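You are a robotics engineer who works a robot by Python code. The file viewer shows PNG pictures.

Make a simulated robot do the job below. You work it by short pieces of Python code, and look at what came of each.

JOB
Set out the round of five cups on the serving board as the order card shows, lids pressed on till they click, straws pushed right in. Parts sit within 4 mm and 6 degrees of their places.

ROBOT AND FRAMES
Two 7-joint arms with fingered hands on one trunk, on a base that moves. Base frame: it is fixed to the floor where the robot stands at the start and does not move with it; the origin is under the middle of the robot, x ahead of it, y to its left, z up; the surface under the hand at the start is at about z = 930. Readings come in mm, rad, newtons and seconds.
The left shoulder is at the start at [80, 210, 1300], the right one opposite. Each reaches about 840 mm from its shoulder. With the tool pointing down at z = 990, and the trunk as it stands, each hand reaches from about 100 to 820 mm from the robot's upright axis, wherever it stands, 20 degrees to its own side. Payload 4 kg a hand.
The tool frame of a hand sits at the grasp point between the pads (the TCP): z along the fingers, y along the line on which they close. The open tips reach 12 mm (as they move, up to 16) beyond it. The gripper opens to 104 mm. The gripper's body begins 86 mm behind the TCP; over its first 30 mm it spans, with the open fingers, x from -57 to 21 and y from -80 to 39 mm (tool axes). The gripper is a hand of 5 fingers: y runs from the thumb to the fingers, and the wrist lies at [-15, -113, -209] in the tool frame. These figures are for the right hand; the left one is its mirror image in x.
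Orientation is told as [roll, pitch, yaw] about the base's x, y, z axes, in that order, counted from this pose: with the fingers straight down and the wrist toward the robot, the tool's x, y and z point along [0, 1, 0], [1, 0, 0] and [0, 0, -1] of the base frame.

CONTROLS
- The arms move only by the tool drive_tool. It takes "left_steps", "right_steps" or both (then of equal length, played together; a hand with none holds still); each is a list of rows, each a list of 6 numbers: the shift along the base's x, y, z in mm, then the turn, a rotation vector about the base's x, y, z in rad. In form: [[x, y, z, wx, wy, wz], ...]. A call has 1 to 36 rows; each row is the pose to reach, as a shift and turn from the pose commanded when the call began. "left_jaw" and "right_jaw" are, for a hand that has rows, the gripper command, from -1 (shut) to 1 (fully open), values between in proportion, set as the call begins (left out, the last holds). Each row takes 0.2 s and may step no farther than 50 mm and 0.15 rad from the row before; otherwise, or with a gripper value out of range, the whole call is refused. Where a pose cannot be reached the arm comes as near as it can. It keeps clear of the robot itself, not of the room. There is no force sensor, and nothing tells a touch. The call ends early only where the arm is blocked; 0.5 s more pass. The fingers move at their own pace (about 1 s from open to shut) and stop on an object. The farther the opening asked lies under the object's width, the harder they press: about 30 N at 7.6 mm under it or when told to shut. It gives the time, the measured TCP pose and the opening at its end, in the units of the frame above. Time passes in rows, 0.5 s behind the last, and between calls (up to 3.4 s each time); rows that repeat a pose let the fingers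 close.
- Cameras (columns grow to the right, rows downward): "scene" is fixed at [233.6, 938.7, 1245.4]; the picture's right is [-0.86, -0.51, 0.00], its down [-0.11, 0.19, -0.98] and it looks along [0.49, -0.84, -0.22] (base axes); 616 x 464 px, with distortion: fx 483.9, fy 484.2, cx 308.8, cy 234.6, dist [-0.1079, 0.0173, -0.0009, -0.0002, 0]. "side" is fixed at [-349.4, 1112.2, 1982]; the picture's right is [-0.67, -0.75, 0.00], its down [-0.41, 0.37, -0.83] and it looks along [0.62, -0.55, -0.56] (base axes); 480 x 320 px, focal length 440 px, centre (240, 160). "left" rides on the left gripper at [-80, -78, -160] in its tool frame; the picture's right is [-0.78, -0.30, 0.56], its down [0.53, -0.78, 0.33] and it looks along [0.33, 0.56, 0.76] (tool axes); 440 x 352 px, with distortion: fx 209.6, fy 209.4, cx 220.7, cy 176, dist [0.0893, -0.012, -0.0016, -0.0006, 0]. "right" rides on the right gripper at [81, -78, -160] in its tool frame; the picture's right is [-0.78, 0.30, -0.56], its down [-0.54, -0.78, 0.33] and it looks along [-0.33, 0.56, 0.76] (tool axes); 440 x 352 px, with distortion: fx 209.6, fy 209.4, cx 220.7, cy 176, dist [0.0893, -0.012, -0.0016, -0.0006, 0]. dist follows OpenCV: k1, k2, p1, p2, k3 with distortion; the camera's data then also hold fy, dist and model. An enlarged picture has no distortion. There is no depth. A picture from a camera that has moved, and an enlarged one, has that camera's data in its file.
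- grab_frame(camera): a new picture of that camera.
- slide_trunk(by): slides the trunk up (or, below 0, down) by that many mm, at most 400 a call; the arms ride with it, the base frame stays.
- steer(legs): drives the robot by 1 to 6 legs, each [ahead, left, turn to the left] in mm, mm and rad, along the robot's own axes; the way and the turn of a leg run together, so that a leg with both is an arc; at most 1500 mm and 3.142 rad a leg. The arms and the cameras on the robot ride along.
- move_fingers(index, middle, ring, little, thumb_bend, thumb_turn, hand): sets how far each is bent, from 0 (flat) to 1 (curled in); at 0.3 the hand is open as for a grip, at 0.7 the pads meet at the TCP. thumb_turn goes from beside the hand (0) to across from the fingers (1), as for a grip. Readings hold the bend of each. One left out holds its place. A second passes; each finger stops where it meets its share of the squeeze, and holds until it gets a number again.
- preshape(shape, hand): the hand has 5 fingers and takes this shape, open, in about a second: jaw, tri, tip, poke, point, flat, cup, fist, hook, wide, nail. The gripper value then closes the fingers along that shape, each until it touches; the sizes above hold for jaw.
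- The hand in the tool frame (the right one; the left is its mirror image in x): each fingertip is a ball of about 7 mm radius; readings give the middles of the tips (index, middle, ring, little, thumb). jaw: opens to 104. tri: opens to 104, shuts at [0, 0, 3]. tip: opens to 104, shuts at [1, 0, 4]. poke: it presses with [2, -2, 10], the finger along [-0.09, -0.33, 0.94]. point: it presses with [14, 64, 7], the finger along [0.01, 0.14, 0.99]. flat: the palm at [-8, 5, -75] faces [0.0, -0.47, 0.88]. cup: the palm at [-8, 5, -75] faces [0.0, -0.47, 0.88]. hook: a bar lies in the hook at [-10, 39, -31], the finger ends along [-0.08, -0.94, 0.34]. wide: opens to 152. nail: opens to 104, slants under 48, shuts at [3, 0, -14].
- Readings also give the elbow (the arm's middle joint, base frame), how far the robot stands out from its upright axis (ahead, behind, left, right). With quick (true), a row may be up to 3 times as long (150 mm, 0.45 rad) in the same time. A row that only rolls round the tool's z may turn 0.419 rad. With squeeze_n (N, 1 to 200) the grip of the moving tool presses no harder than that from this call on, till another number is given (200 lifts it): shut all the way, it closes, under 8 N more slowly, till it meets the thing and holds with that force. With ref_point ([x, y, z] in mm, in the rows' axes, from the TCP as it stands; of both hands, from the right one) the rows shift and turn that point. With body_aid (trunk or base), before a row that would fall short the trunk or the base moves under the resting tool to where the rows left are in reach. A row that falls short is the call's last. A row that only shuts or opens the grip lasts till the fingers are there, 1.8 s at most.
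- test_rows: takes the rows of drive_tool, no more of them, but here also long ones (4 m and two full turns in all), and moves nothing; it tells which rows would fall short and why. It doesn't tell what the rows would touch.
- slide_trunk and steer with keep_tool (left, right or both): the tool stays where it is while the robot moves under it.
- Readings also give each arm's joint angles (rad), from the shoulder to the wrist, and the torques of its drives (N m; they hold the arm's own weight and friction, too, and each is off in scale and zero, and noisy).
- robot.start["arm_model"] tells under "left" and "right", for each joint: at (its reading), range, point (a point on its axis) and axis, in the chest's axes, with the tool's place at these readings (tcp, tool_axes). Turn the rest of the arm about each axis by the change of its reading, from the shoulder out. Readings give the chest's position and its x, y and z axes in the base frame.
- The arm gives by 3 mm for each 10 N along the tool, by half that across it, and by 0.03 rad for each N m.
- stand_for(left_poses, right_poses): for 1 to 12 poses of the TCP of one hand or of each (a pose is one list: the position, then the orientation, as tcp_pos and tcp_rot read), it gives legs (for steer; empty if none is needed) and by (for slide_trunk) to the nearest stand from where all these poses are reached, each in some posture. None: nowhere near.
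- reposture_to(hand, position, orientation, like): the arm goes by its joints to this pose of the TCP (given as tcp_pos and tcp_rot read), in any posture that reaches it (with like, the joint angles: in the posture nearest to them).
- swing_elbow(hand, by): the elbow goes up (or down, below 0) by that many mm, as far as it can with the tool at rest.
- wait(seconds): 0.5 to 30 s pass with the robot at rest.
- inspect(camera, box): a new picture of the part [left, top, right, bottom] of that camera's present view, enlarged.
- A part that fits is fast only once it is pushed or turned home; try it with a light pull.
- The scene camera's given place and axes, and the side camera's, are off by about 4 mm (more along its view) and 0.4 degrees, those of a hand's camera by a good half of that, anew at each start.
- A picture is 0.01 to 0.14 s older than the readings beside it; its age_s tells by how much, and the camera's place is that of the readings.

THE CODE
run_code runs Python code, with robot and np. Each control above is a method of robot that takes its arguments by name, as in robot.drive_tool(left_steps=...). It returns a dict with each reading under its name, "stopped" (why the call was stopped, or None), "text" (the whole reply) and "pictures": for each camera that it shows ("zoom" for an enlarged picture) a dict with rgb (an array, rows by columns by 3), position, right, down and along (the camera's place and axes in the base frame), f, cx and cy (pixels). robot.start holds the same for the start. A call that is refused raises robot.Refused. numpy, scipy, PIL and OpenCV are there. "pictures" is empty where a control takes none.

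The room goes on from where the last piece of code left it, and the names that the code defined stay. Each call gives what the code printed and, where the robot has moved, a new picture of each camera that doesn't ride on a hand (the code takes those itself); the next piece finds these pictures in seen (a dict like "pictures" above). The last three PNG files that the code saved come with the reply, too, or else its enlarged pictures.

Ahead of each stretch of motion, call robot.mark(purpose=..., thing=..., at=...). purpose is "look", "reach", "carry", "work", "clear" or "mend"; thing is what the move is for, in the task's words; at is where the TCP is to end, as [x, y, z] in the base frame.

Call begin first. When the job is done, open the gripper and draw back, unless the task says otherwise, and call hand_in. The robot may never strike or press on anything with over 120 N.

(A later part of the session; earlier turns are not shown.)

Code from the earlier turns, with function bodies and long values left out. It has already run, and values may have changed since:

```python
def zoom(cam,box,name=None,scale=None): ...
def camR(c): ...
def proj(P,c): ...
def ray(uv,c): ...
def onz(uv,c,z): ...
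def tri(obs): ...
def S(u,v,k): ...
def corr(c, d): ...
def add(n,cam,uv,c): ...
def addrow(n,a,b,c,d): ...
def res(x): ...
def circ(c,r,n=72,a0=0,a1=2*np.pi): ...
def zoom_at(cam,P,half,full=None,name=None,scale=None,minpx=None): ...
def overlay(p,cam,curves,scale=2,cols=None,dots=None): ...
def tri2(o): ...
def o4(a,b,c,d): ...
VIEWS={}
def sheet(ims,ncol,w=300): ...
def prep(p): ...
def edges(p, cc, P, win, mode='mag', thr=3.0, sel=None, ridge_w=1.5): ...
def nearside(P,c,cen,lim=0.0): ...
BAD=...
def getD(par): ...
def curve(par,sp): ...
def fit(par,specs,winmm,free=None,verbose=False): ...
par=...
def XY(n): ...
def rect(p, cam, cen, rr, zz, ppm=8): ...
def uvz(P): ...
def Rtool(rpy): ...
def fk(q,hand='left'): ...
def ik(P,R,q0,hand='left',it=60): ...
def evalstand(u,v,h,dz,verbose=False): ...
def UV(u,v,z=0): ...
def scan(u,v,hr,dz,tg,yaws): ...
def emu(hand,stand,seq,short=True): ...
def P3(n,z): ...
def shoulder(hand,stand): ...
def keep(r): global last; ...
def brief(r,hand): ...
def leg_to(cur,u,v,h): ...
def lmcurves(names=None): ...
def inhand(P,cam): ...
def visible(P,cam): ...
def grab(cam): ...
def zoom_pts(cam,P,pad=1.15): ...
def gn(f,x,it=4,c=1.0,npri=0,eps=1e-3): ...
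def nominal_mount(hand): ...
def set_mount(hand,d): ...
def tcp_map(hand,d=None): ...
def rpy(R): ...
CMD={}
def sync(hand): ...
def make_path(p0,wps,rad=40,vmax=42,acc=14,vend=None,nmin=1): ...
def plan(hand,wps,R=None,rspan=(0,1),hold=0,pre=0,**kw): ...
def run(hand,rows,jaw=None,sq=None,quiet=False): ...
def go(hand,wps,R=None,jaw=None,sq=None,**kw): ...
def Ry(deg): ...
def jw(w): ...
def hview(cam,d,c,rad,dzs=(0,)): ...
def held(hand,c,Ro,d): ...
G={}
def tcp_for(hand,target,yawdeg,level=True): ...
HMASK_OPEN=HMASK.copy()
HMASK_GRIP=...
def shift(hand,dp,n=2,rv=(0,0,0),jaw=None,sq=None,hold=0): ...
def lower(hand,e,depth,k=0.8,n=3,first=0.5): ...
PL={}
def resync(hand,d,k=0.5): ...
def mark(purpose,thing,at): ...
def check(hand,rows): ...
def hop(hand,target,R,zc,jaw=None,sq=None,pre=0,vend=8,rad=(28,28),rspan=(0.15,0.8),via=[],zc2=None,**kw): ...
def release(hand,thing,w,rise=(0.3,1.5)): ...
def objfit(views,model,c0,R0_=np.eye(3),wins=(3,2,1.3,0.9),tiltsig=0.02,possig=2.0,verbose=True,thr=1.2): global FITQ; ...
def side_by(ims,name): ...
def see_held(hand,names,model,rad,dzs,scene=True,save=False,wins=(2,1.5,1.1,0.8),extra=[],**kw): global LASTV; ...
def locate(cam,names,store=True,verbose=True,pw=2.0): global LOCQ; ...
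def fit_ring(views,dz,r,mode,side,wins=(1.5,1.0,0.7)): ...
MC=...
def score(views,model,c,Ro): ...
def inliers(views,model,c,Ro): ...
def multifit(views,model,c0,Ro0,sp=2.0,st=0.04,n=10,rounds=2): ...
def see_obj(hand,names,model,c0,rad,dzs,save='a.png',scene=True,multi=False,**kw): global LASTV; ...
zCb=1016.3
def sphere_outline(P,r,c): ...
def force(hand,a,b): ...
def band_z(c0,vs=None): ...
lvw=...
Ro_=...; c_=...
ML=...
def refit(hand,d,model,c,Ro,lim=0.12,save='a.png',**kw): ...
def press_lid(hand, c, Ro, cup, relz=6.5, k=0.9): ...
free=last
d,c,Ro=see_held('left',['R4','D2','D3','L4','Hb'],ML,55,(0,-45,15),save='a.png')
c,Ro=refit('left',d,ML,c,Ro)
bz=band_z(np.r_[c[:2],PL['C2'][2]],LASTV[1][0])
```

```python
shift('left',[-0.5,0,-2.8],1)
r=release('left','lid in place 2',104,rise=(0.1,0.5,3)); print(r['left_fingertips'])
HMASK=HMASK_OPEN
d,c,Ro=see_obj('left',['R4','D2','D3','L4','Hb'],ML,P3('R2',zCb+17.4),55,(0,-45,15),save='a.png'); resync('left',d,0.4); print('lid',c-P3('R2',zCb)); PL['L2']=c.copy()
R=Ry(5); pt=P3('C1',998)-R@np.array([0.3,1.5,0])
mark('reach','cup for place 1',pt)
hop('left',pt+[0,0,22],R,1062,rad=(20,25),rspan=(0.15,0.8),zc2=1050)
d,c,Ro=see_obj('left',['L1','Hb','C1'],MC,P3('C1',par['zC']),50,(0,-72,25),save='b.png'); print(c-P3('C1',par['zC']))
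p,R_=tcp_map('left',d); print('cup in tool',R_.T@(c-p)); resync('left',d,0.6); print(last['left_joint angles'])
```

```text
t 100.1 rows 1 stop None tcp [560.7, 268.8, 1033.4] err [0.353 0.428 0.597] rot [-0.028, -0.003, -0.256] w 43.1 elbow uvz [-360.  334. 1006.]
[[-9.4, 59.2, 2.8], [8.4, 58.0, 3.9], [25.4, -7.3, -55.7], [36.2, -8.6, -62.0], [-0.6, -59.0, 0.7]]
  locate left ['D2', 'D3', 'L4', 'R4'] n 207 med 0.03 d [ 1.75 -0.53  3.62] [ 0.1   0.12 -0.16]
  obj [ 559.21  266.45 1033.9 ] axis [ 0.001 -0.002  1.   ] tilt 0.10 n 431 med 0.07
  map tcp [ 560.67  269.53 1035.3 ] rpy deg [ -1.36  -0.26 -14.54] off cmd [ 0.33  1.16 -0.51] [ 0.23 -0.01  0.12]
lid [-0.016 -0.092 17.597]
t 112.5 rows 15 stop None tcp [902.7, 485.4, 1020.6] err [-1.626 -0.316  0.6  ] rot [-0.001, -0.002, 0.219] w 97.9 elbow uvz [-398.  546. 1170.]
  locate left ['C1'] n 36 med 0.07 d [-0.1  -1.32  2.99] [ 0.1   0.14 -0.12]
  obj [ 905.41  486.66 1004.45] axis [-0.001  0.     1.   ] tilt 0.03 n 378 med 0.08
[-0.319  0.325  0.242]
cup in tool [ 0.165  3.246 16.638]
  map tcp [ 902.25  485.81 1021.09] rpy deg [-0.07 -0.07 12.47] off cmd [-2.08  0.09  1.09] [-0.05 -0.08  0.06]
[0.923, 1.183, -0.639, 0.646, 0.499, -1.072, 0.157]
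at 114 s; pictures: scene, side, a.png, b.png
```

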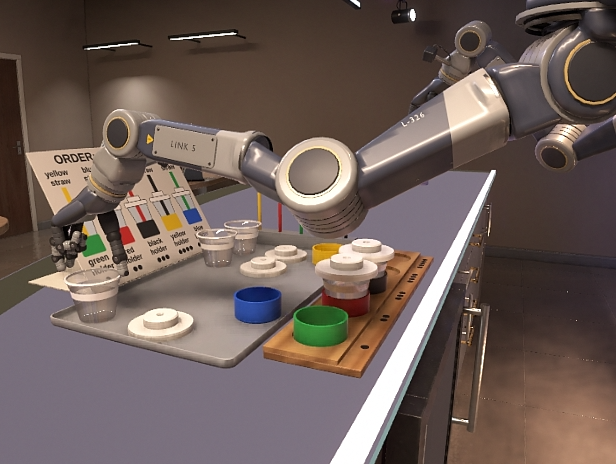

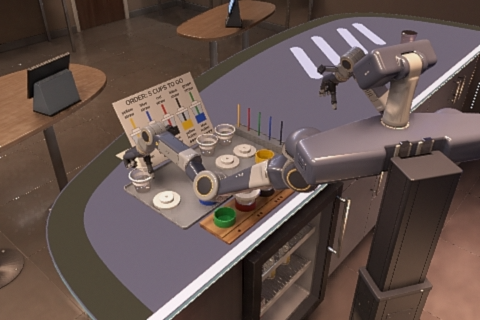

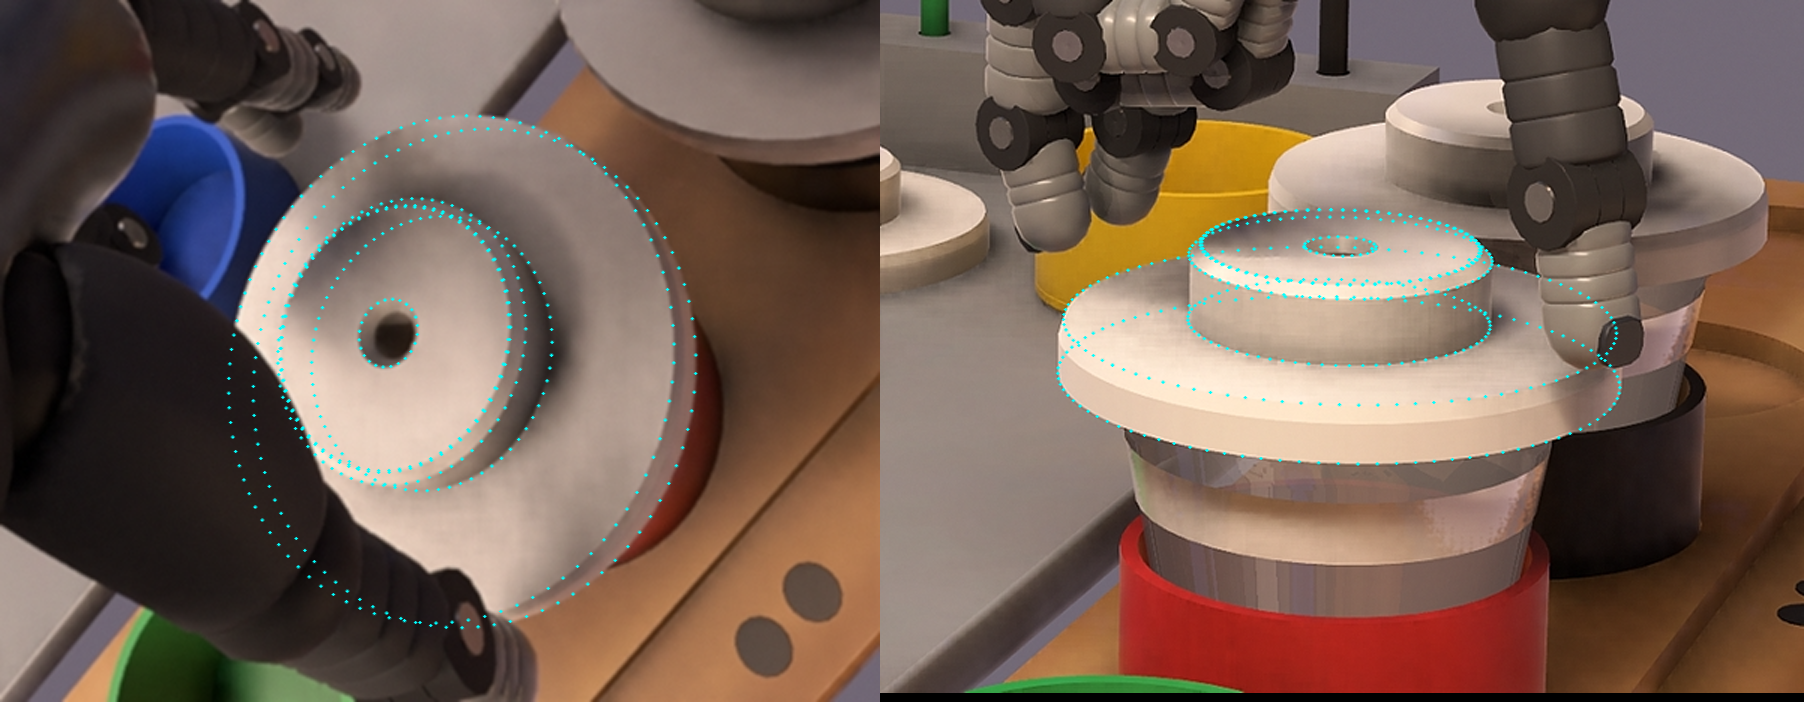

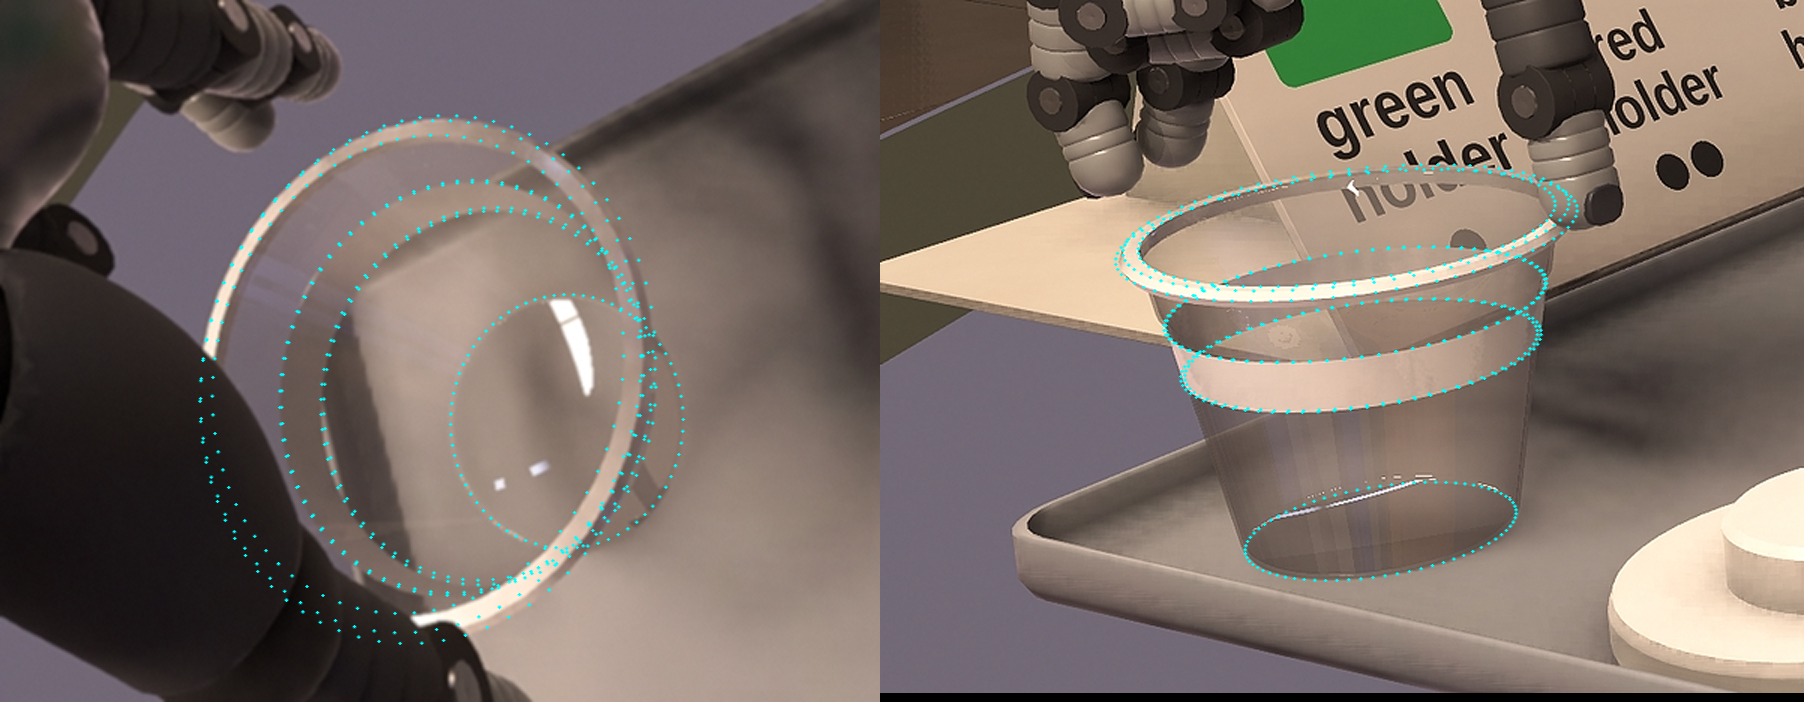

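```python
def close(hand,sq,wmax,n=3):
    r=run(hand,[[0.]*6]*n,jaw=-1,sq=sq)
    for k in range(3):
        if r[hand+'_gripper_width']<=wmax: break
        r=keep(robot.wait(seconds=0.5)); print('  waited, w',r[hand+'_gripper_width'])
    print('  tips',r[hand+'_fingertips']); assert r[hand+'_gripper_width']<=wmax; return r
R=Ry(5); pt=P3('C1',997.7)-R@np.array([0.3,0.8,0])
go('left',[pt],R,acc=8,rspan=(0,0.6))
close('left',4,90,n=1)
HMASK=HMASK_GRIP
G['left']=(np.array([0.3,1.5,-6.2]),np.array([0,0,-1.]))
d,c,Ro=see_held('left',['L1'],MC,50,(0,-72,15),save='a.png'); print('moved',c-P3('C1',par['zC']))
assert Ro[2,2]>0.998
pt,Rt=tcp_for('left',np.r_[PL['H1'][:2],zCb+37],-12,level=False)
mark('carry','cup for place 1',pt-[0,0,37])
p0=CMD['left'][0]
rows=plan('left',[[p0[0],p0[1],1056],[pt[0],pt[1],1058],pt],Rt,rspan=(0.15,0.85),rad=[32,10],vend=8,acc=11,vmax=40); check('left',rows); r=run('left',rows); print(r['left_fingertips'],r['left_joint angles'])
d,c,Ro=see_held('left',['D1','D2','Hb','L1','P1'],MC,50,(0,-80,15),save='b.png',wins=(3,2,1.5,1)); c,Ro=refit('left',d,MC,c,Ro,0.18,'b.png'); resync('left',d)
print('err',c-np.r_[PL['H1'][:2],zCb],'bottom',c-71.6*Ro[:,2]-PL['H1'])
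```

```text
t 117.0 rows 4 stop None tcp [906.6, 484.9, 996.3] err [ 1.59  -0.966 -1.4  ] rot [-0.001, 0.0, 0.217] w 97.9 elbow uvz [-393.  545. 1164.]
t 118.0 rows 1 stop None tcp [906.5, 485.2, 996.4] err [ 1.49  -0.666 -1.3  ] rot [-0.001, 0.0, 0.219] w 87.6 elbow uvz [-393.  545. 1164.]
  tips [[-9.5, 54.4, 3.4], [9.4, 48.7, 3.9], [25.4, -7.3, -55.7], [36.2, -8.6, -62.0], [0.0, -50.0, 2.6]]
  locate left [] n 6 med nan d [ 0.41 -0.95  2.69] [ 0.08  0.15 -0.13]
  obj [ 906.67  486.13 1004.36] axis [-0.008 -0.001  1.   ] tilt 0.47 n 329 med 0.23
  in tool [ 0.72  1.99 -8.01] axis [-0.002 -0.007 -1.   ]
moved [ 0.944 -0.205  0.15 ]
t 122.3 rows 15 stop None tcp [544.8, 376.2, 1045.7] err [ 1.922 -0.037  0.411] rot [-0.001, 0.003, -0.078] w 85.1 elbow uvz [-362.  315. 1006.]
[[-9.0, 50.9, 5.1], [8.8, 44.7, 4.3], [24.4, -5.5, -62.1], [36.1, -6.8, -68.1], [0.4, -49.7, 2.7]] [1.63, 0.26, -0.871, 2.342, 0.403, -1.843, -0.072]
  locate left ['D1', 'D2', 'Hb', 'P1'] n 348 med 0.07 d [-0.87 -1.12  2.48] [-0.06  0.19 -0.19]
  obj [ 546.44  377.64 1052.89] axis [ 0.004 -0.011  1.   ] tilt 0.65 n 374 med 0.14
  in tool [ 1.7   1.33 -7.78] axis [-0.012  0.002 -1.   ]
  map tcp [ 544.96  376.04 1045.12] rpy deg [-0.12  0.18 -4.5 ] off cmd [ 2.08 -0.2  -0.17] [-0.11  0.19  0.09]
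err [ 1.525  0.85  36.593] bottom [1.243 1.609 4.73 ]
at 122 s; pictures: scene, side, a.png, b.png
```

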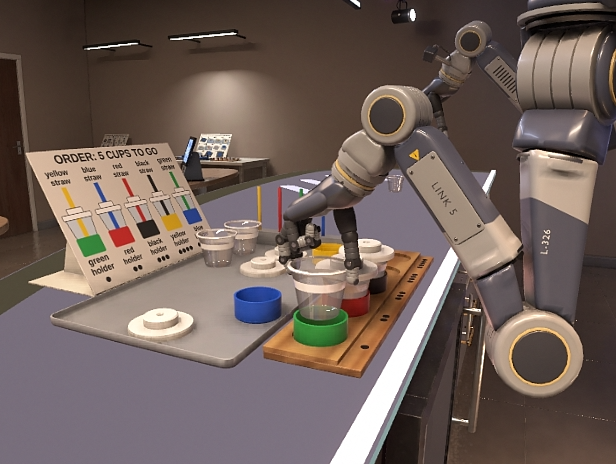

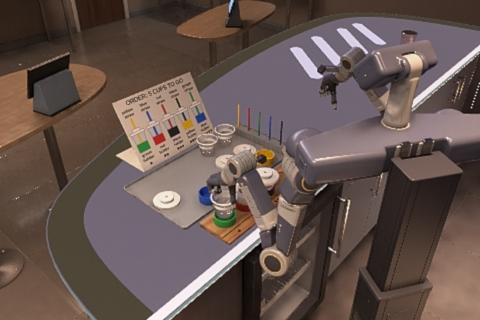

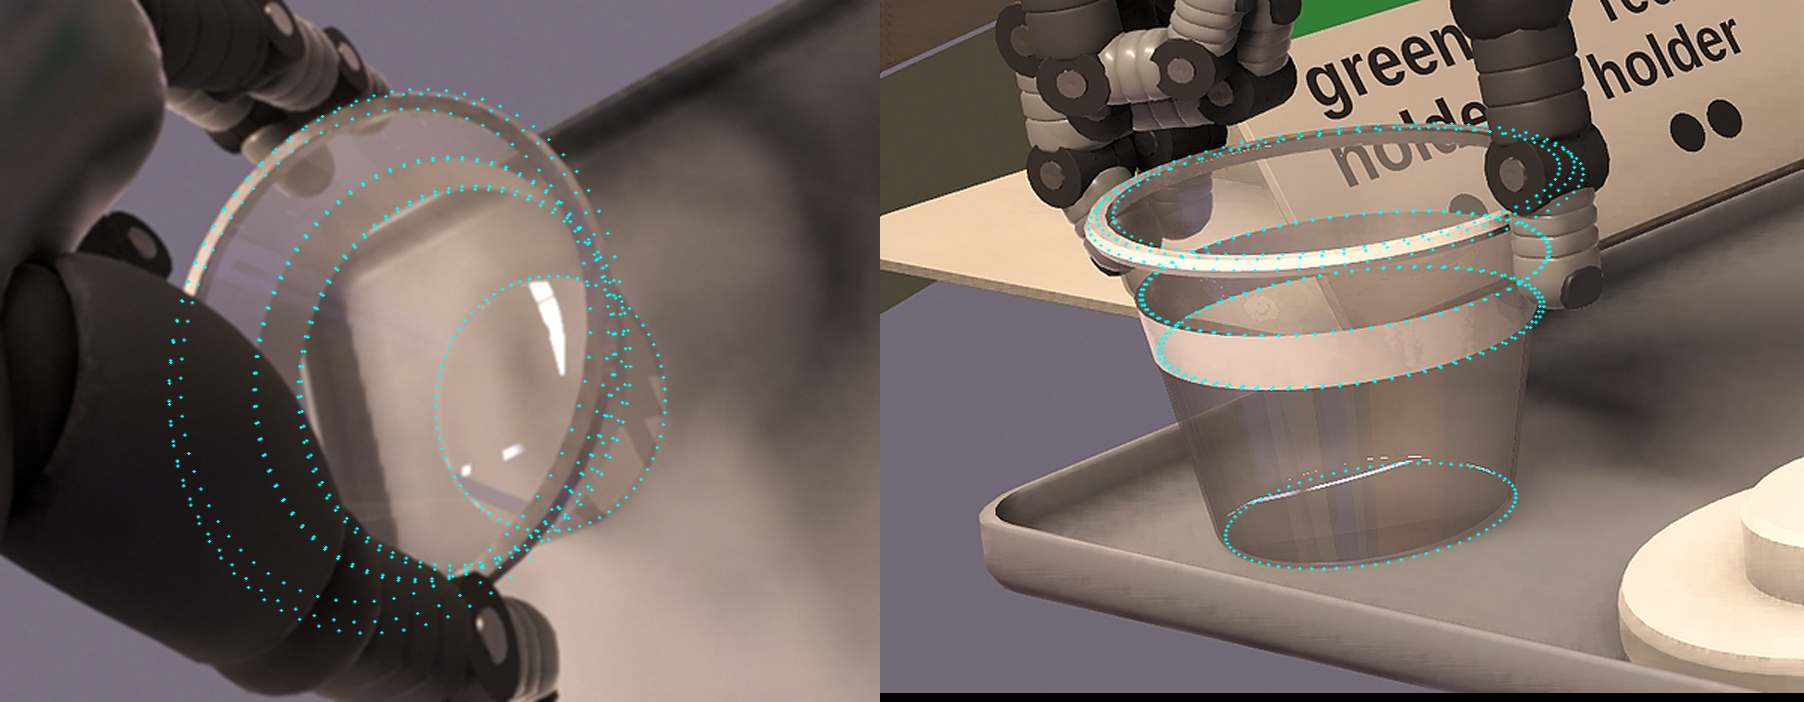

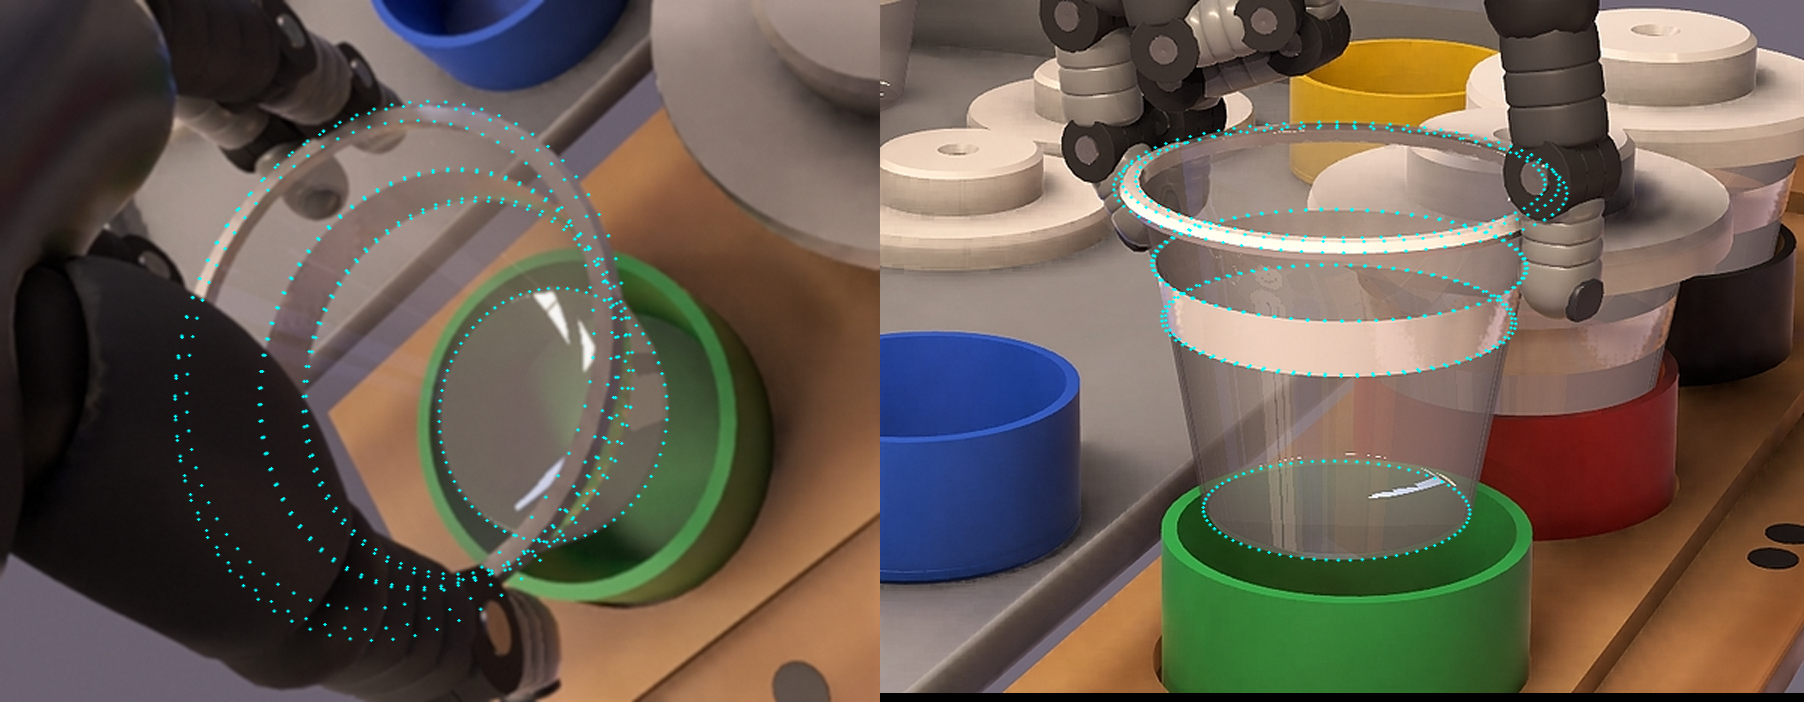

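```python
pt,Rt=tcp_for('left',np.r_[(PL['H1'][:2]+XY('R1'))/2,zCb-0.3],-12)
rows=plan('left',[pt+[0,0,25],pt],Rt,rspan=(0,0.5),rad=10,acc=7,vend=4); check('left',rows); r=run('left',rows)
d,c,Ro=see_held('left',['D1','D2','Hb','L1'],MC[:-1],50,(0,-40,15),save='c.png',wins=(2,1.5,1)); resync('left',d)
print('err',c-P3('R1',zCb)); assert abs(c[2]-zCb)<1.5 and Ro[2,2]>0.999
r=release('left','cup in place 1',104,rise=(0.1,0.4,3,13,26,33))
HMASK=HMASK_OPEN
d,c,Ro=see_obj('left',['D1','D2','Hb','L1'],MC[:-1],c,50,(0,-40,15),save='a.png'); resync('left',d,0.3)
print('cup - recess',c-P3('R1',zCb)); assert abs(c[2]-zCb)<1 and Ro[2,2]>0.9995
PL['C1']=c.copy()
R=Ry(3); pt=P3('L1',955.5)-R@np.array([0.3,0.0,0])
mark('reach','lid for place 1',pt)
rows=plan('left',[[pt[0],pt[1],1046],pt],R,rspan=(0.1,0.75),rad=60,vend=7); check('left',rows); r=run('left',rows,jaw=jw(68))
HMASK=HMASK_GRIP
d,c,Ro=see_obj('left',['Hb','L1'],ML,P3('L1',par['zL']),55,(0,-24,25),save='b.png')
p,R_=tcp_map('left',d); print('lid in tool',R_.T@(c-p))
```

```text
t 123.9 rows 6 stop None tcp [543.0, 376.5, 1008.6] err [-0.381  0.848  0.36 ] rot [-0.01, -0.002, -0.075] w 85.1 elbow uvz [-300.  275.  999.]
  locate left ['D1', 'D2', 'Hb'] n 222 med 0.03 d [1.48 0.03 3.3 ] [-0.    0.16 -0.17]
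  obj [ 544.07  378.54 1016.67] axis [0.005 0.004 1.   ] tilt 0.35 n 323 med 0.13
  in tool [ 1.49  1.44 -8.42] axis [-0.006  0.007 -1.   ]
  map tcp [ 542.54  377.08 1008.26] rpy deg [-0.57 -0.17 -4.42] off cmd [-0.84  1.43  0.02] [ 0.13 -0.09  0.17]
err [-0.681  0.661  0.372]
  locate left ['D1', 'D2', 'Hb'] n 222 med 0.03 d [ 0.55 -1.05  3.53] [ 0.09  0.12 -0.17]
  obj [ 542.86  377.62 1016.52] axis [-0.001 -0.     1.   ] tilt 0.05 n 340 med 0.09
  map tcp [ 542.39  376.7  1041.66] rpy deg [-0.5  -0.16 -4.42] off cmd [-0.57  0.34  0.41] [ 0.14 -0.04  0.08]
cup - recess [-1.896 -0.256  0.216]
t 129.3 rows 12 stop None tcp [783.0, 460.9, 956.3] err [1.198 0.953 0.8  ] rot [0.002, 0.0, 0.182] w 67.8 elbow uvz [-401.  439. 1061.]
  locate left ['L1'] n 51 med 0.10 d [-0.61 -0.56  3.89] [ 0.07  0.13 -0.12]
  obj [781.47 459.88 956.82] axis [-0.002  0.     1.   ] tilt 0.13 n 454 med 0.12
lid in tool [-0.739 -0.896 -1.762]
at 130 s; pictures: scene, side, c.png, a.png, b.png
```

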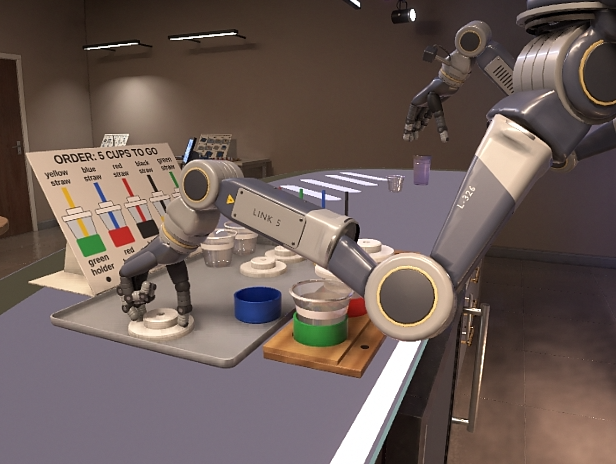

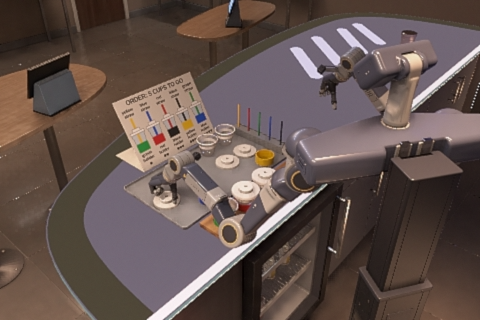

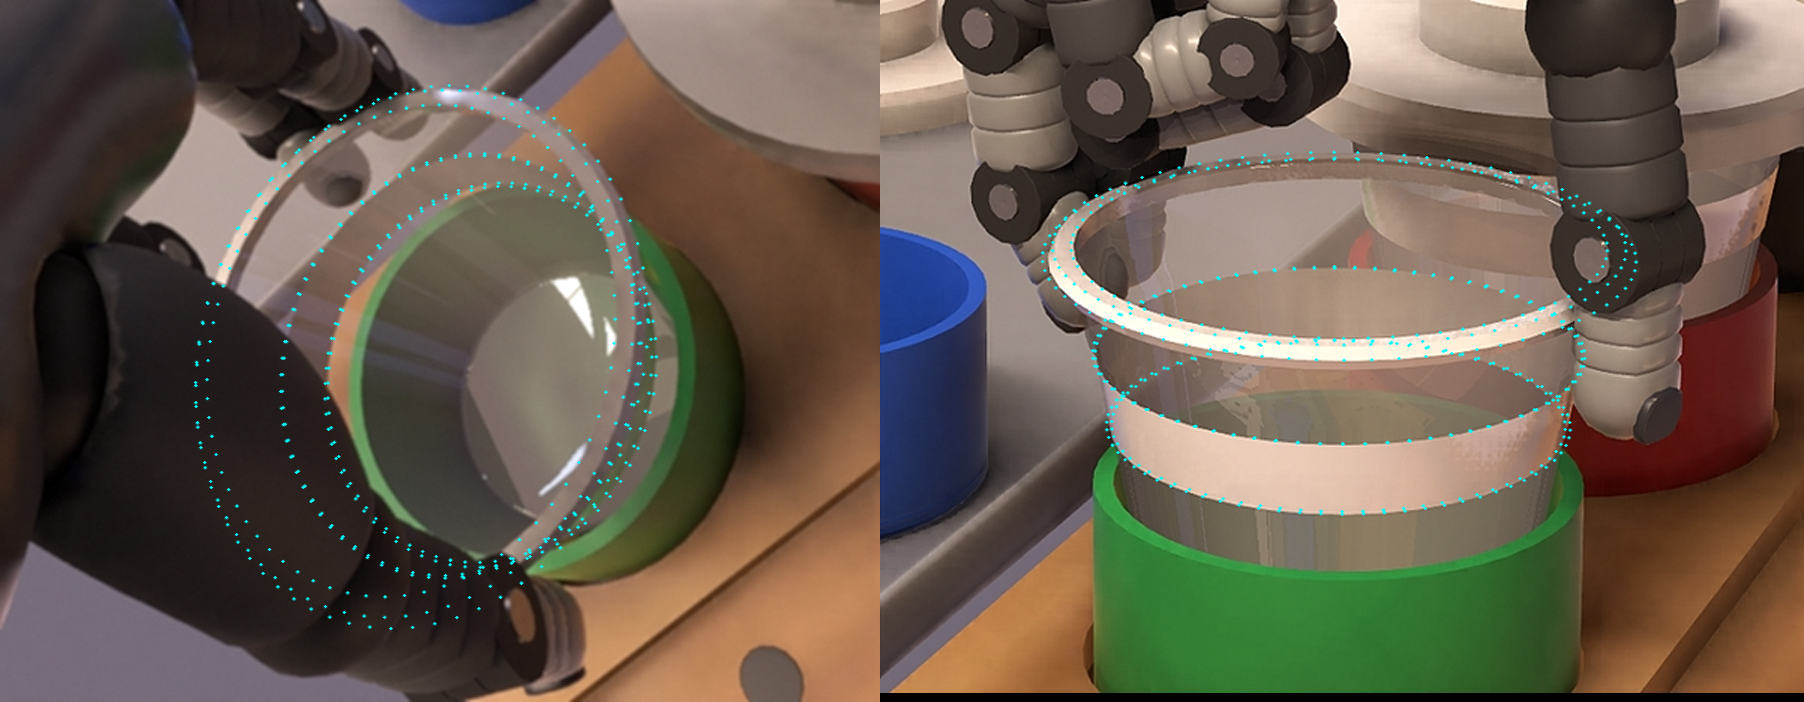

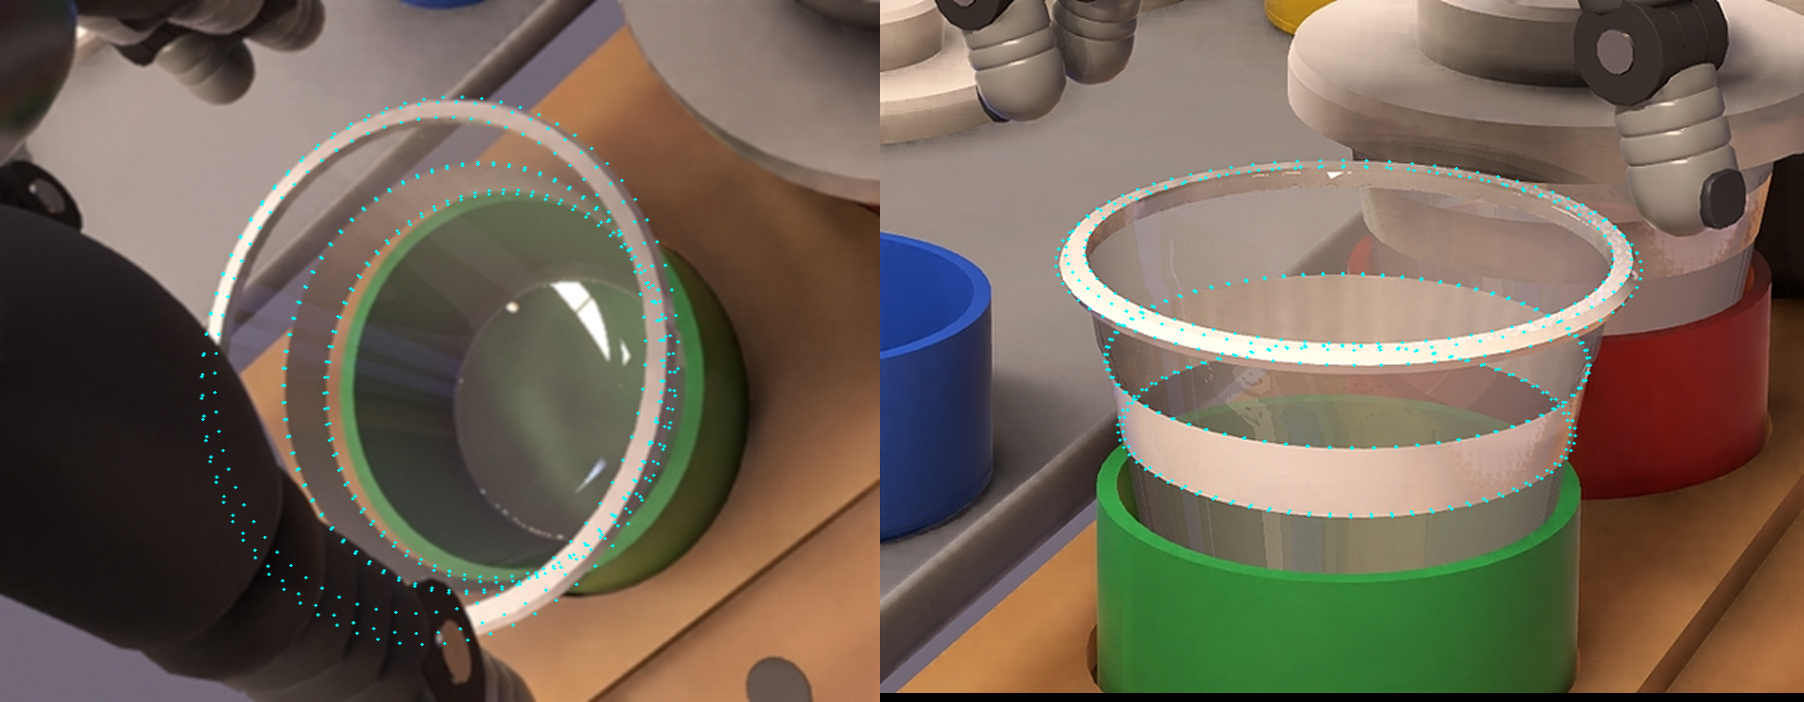

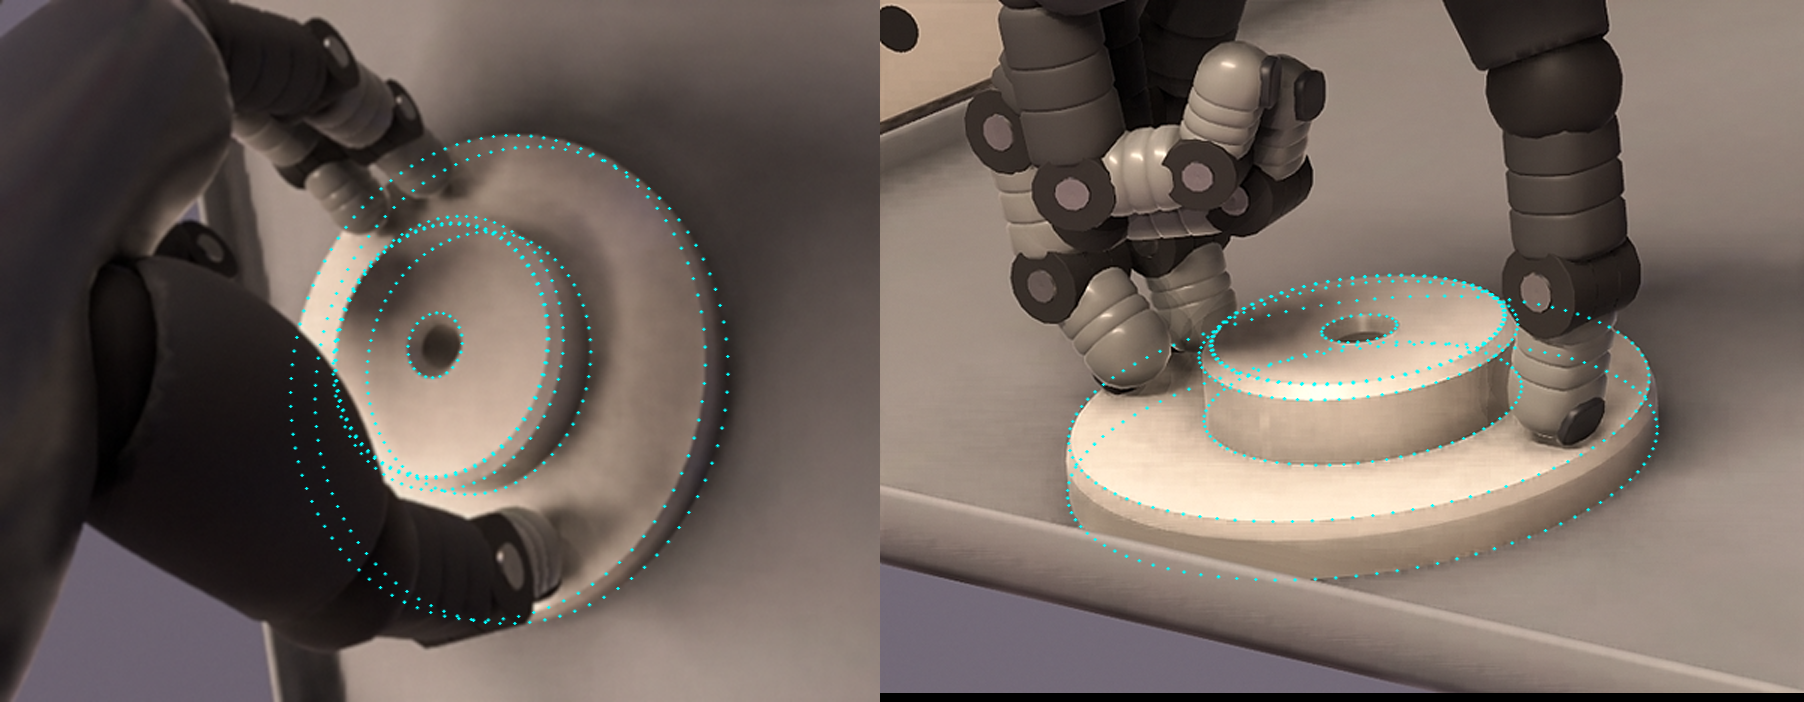

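```python
close('left',15,47)
G['left']=(np.array([-0.5,-0.8,-1.4]),np.array([0,0,-1.]))
d,c,Ro=see_held('left',['Hb'],ML,55,(0,-24,25),save='a.png'); resync('left',d,0.3); print('moved',c-P3('L1',par['zL']))
assert Ro[2,2]>0.999
pt,Rt=tcp_for('left',np.r_[PL['C1'][:2],zCb+0.4+24+4],-12)
mark('carry','lid for place 1',pt-[0,0,11])
hop('left',pt,Rt,1060,vend=6,rad=(58,18))
d,c,Ro=see_held('left',['D1','D2','Hb'],ML,55,(0,-45,15),save='b.png',extra=[circ(PL['C1']+[0,0,-1.4],46.5)]); c,Ro=refit('left',d,ML,c,Ro,0.12,'b.png'); resync('left',d)
e=c-24*Ro[:,2]-PL['C1']; print('err',e)
```

```text
t 130.9 rows 3 stop None tcp [782.3, 460.4, 956.2] err [0.498 0.453 0.7  ] rot [0.001, -0.002, 0.182] w 48.8 elbow uvz [-401.  439. 1061.]
  waited, w 45.4
  tips [[-8.8, 24.0, 3.9], [8.6, 22.8, 3.4], [25.5, -6.9, -55.8], [36.5, -7.4, -61.3], [-0.5, -40.6, 3.0]]
  locate left [] n 6 med nan d [ 0.41 -0.95  2.69] [ 0.08  0.15 -0.13]
  obj [781.16 458.11 957.04] axis [ 0.018 -0.009  1.   ] tilt 1.14 n 341 med 0.34
  in tool [-0.73 -0.87 -1.05] axis [-0.01   0.018 -1.   ]
  map tcp [781.88 458.99 955.99] rpy deg [ 0.09 -0.1  10.32] off cmd [ 0.08 -0.95  0.49] [ 0.11 -0.09 -0.09]
moved [-0.59  -2.129  0.507]
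t 134.5 rows 13 stop None tcp [543.5, 377.4, 1044.1] err [-0.3   -0.875  0.441] rot [-0.011, -0.016, -0.082] w 42.0 elbow uvz [-338.  310. 1004.]
  locate left ['D1', 'D2', 'Hb'] n 222 med 0.03 d [-0.07 -0.88  3.11] [ 0.03  0.11 -0.2 ]
  obj [ 542.27  376.02 1043.79] axis [0.011 0.007 1.   ] tilt 0.75 n 335 med 0.34
  in tool [-0.23 -1.04 -0.81] axis [-0.003  0.028 -1.   ]
  scores [75, 71, 68, 67, 65, 65]
  obj [ 542.16  376.41 1043.63] axis [ 0.014 -0.021  1.   ] tilt 1.42 n 137 med 0.29
  scores [154, 135, 125, 121, 121, 119]
  obj [ 541.53  376.26 1043.99] axis [-0.08   0.003  0.997] tilt 4.59 n 237 med 0.20
  obj [ 541.16  376.44 1044.05] axis [-0.082  0.002  0.997] tilt 4.71 n 381 med 0.26
  in tool [ 0.1  -2.17 -1.09] axis [-0.015 -0.065 -0.998]
  map tcp [ 543.34  376.15 1043.  ] rpy deg [-0.6  -1.01 -4.69] off cmd [-0.46 -2.12 -0.66] [-0.02  0.02 -0.11]
err [ 0.278 -1.224  3.615]
at 134 s; pictures: scene, side, a.png, b.png
```

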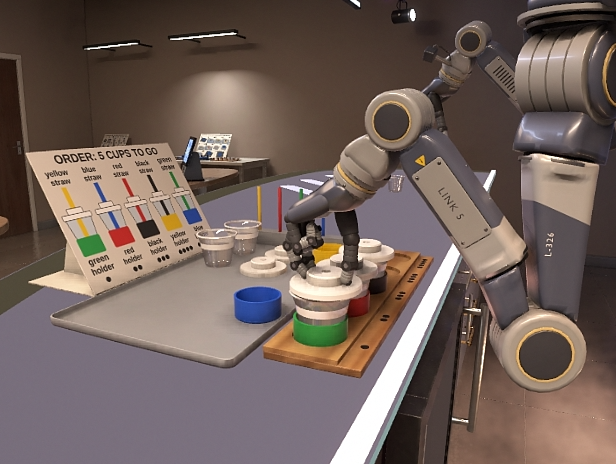

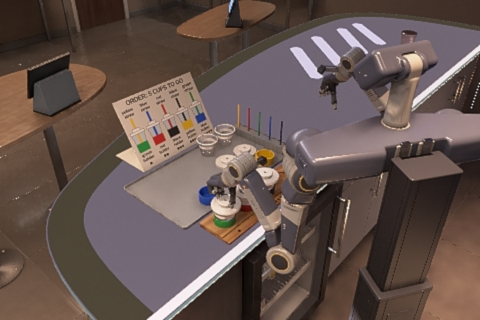

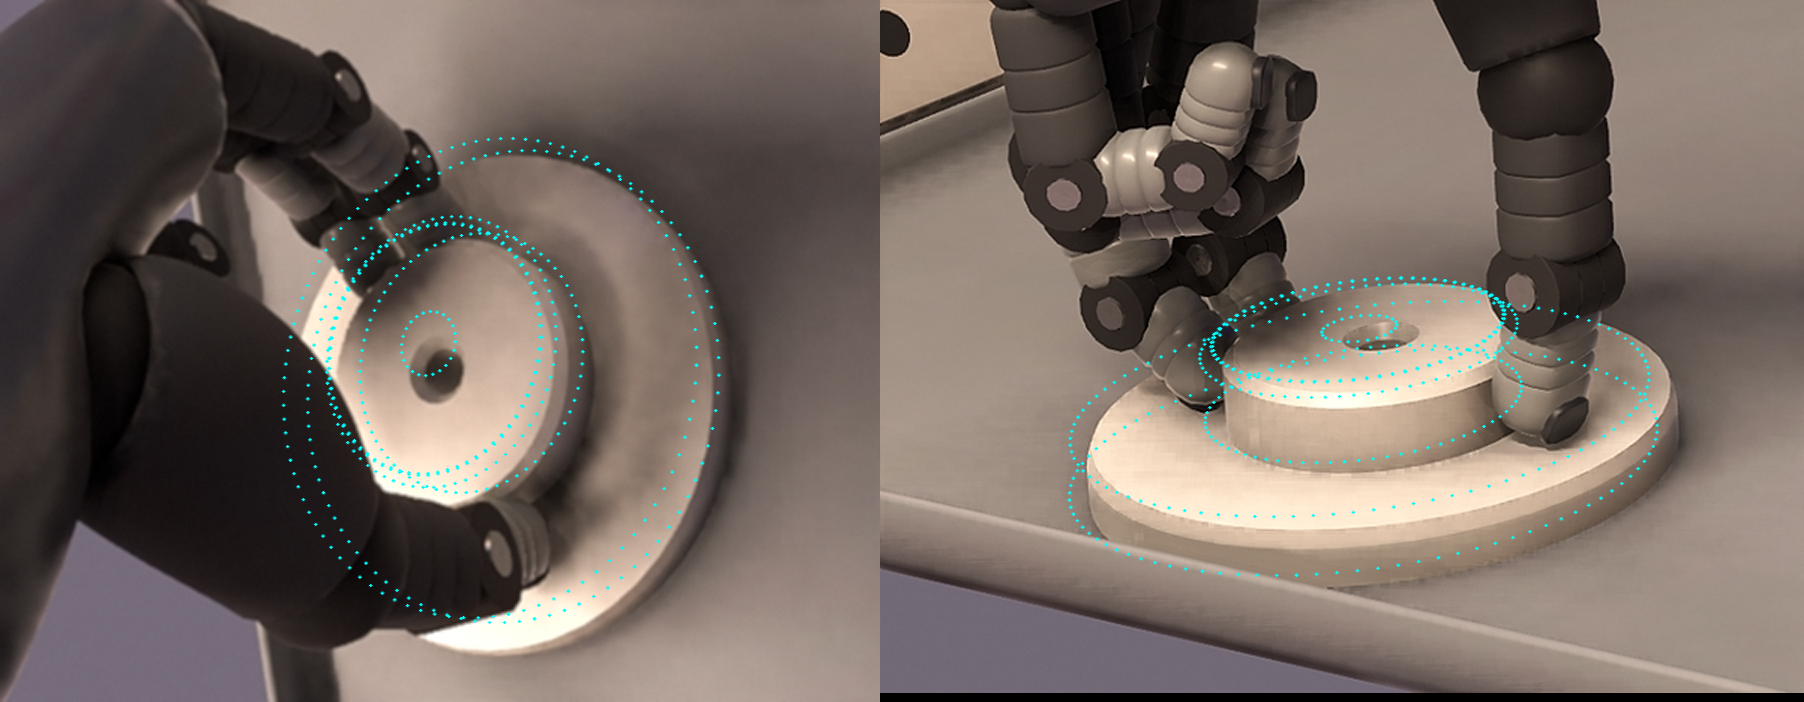

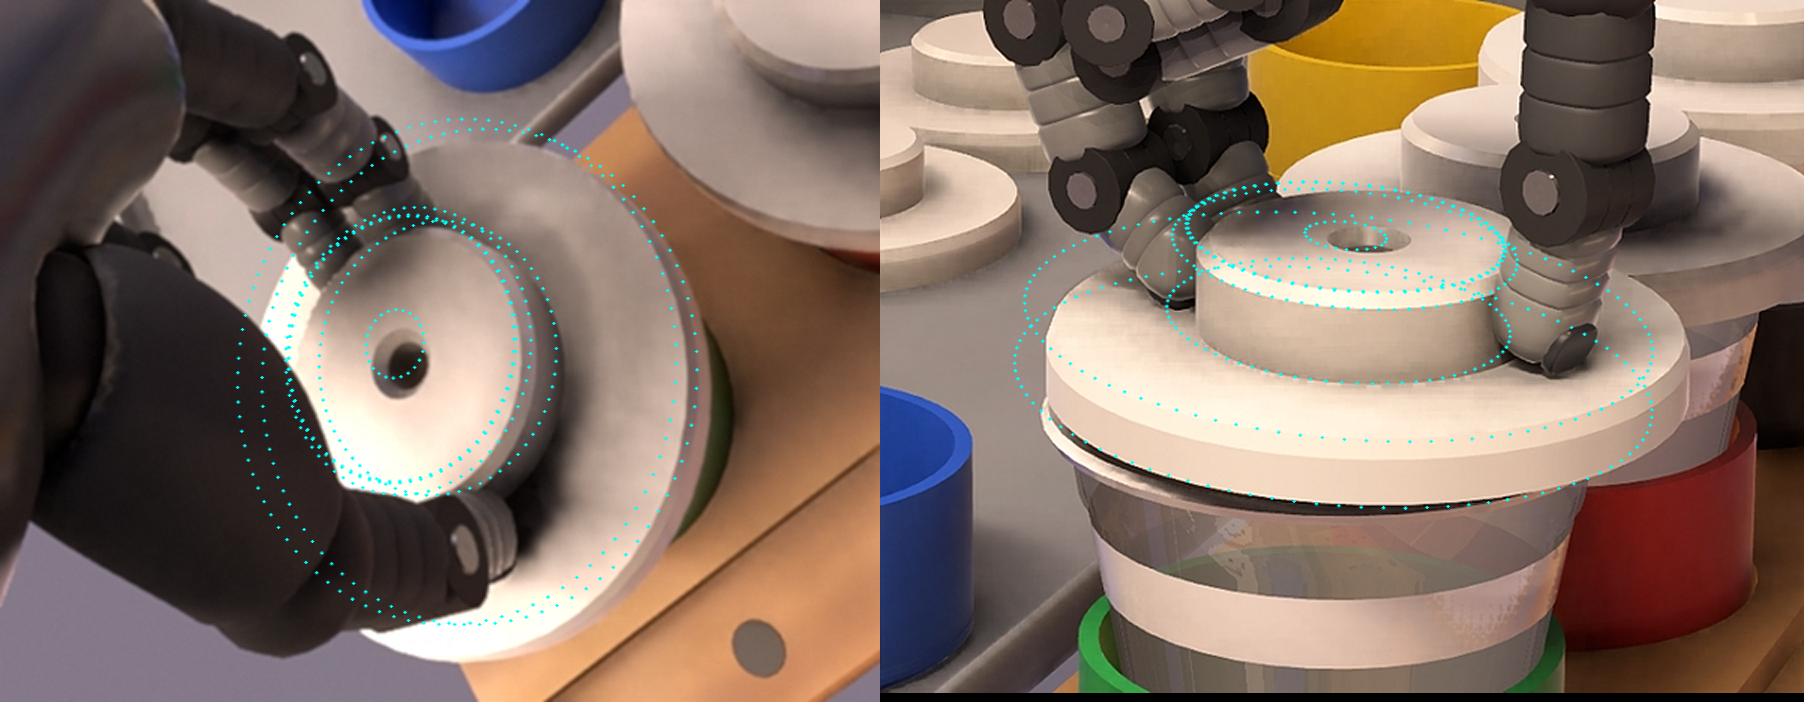

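```python
print(last['left_fingertips'])
p,R_=tcp_map('left',d)
c,Ro,cv_=multifit(LASTV,ML,p+R_@[0,-7,-1],np.eye(3),sp=1.5,st=0.02,n=8,rounds=1)
side_by([overlay(LASTV[0][0],None,cv_,2),overlay(LASTV[1][0],None,cv_,1.5)],'a.png')
held('left',c,Ro,d); e=c-24*Ro[:,2]-PL['C1']; print('err',e)
print(band_z(PL['C1'],LASTV[1][0]))
```

```text
[[-8.6, 21.8, 4.0], [9.5, 22.6, 4.0], [25.2, -5.0, -65.4], [37.5, -5.8, -70.9], [1.4, -39.2, 2.5]]
  scores [403, 402, 402, 402, 402, 401]
  obj [ 536.85  376.84 1044.22] axis [-0.012  0.015  1.   ] tilt 1.08 n 463 med 0.06
  in tool [ 0.14 -6.5  -1.34] axis [ 0.003  0.005 -1.   ]
err [-5.729 -1.145  3.707]
(np.float64(43.5), np.float64(0.03))
at 134 s; pictures: a.png
```

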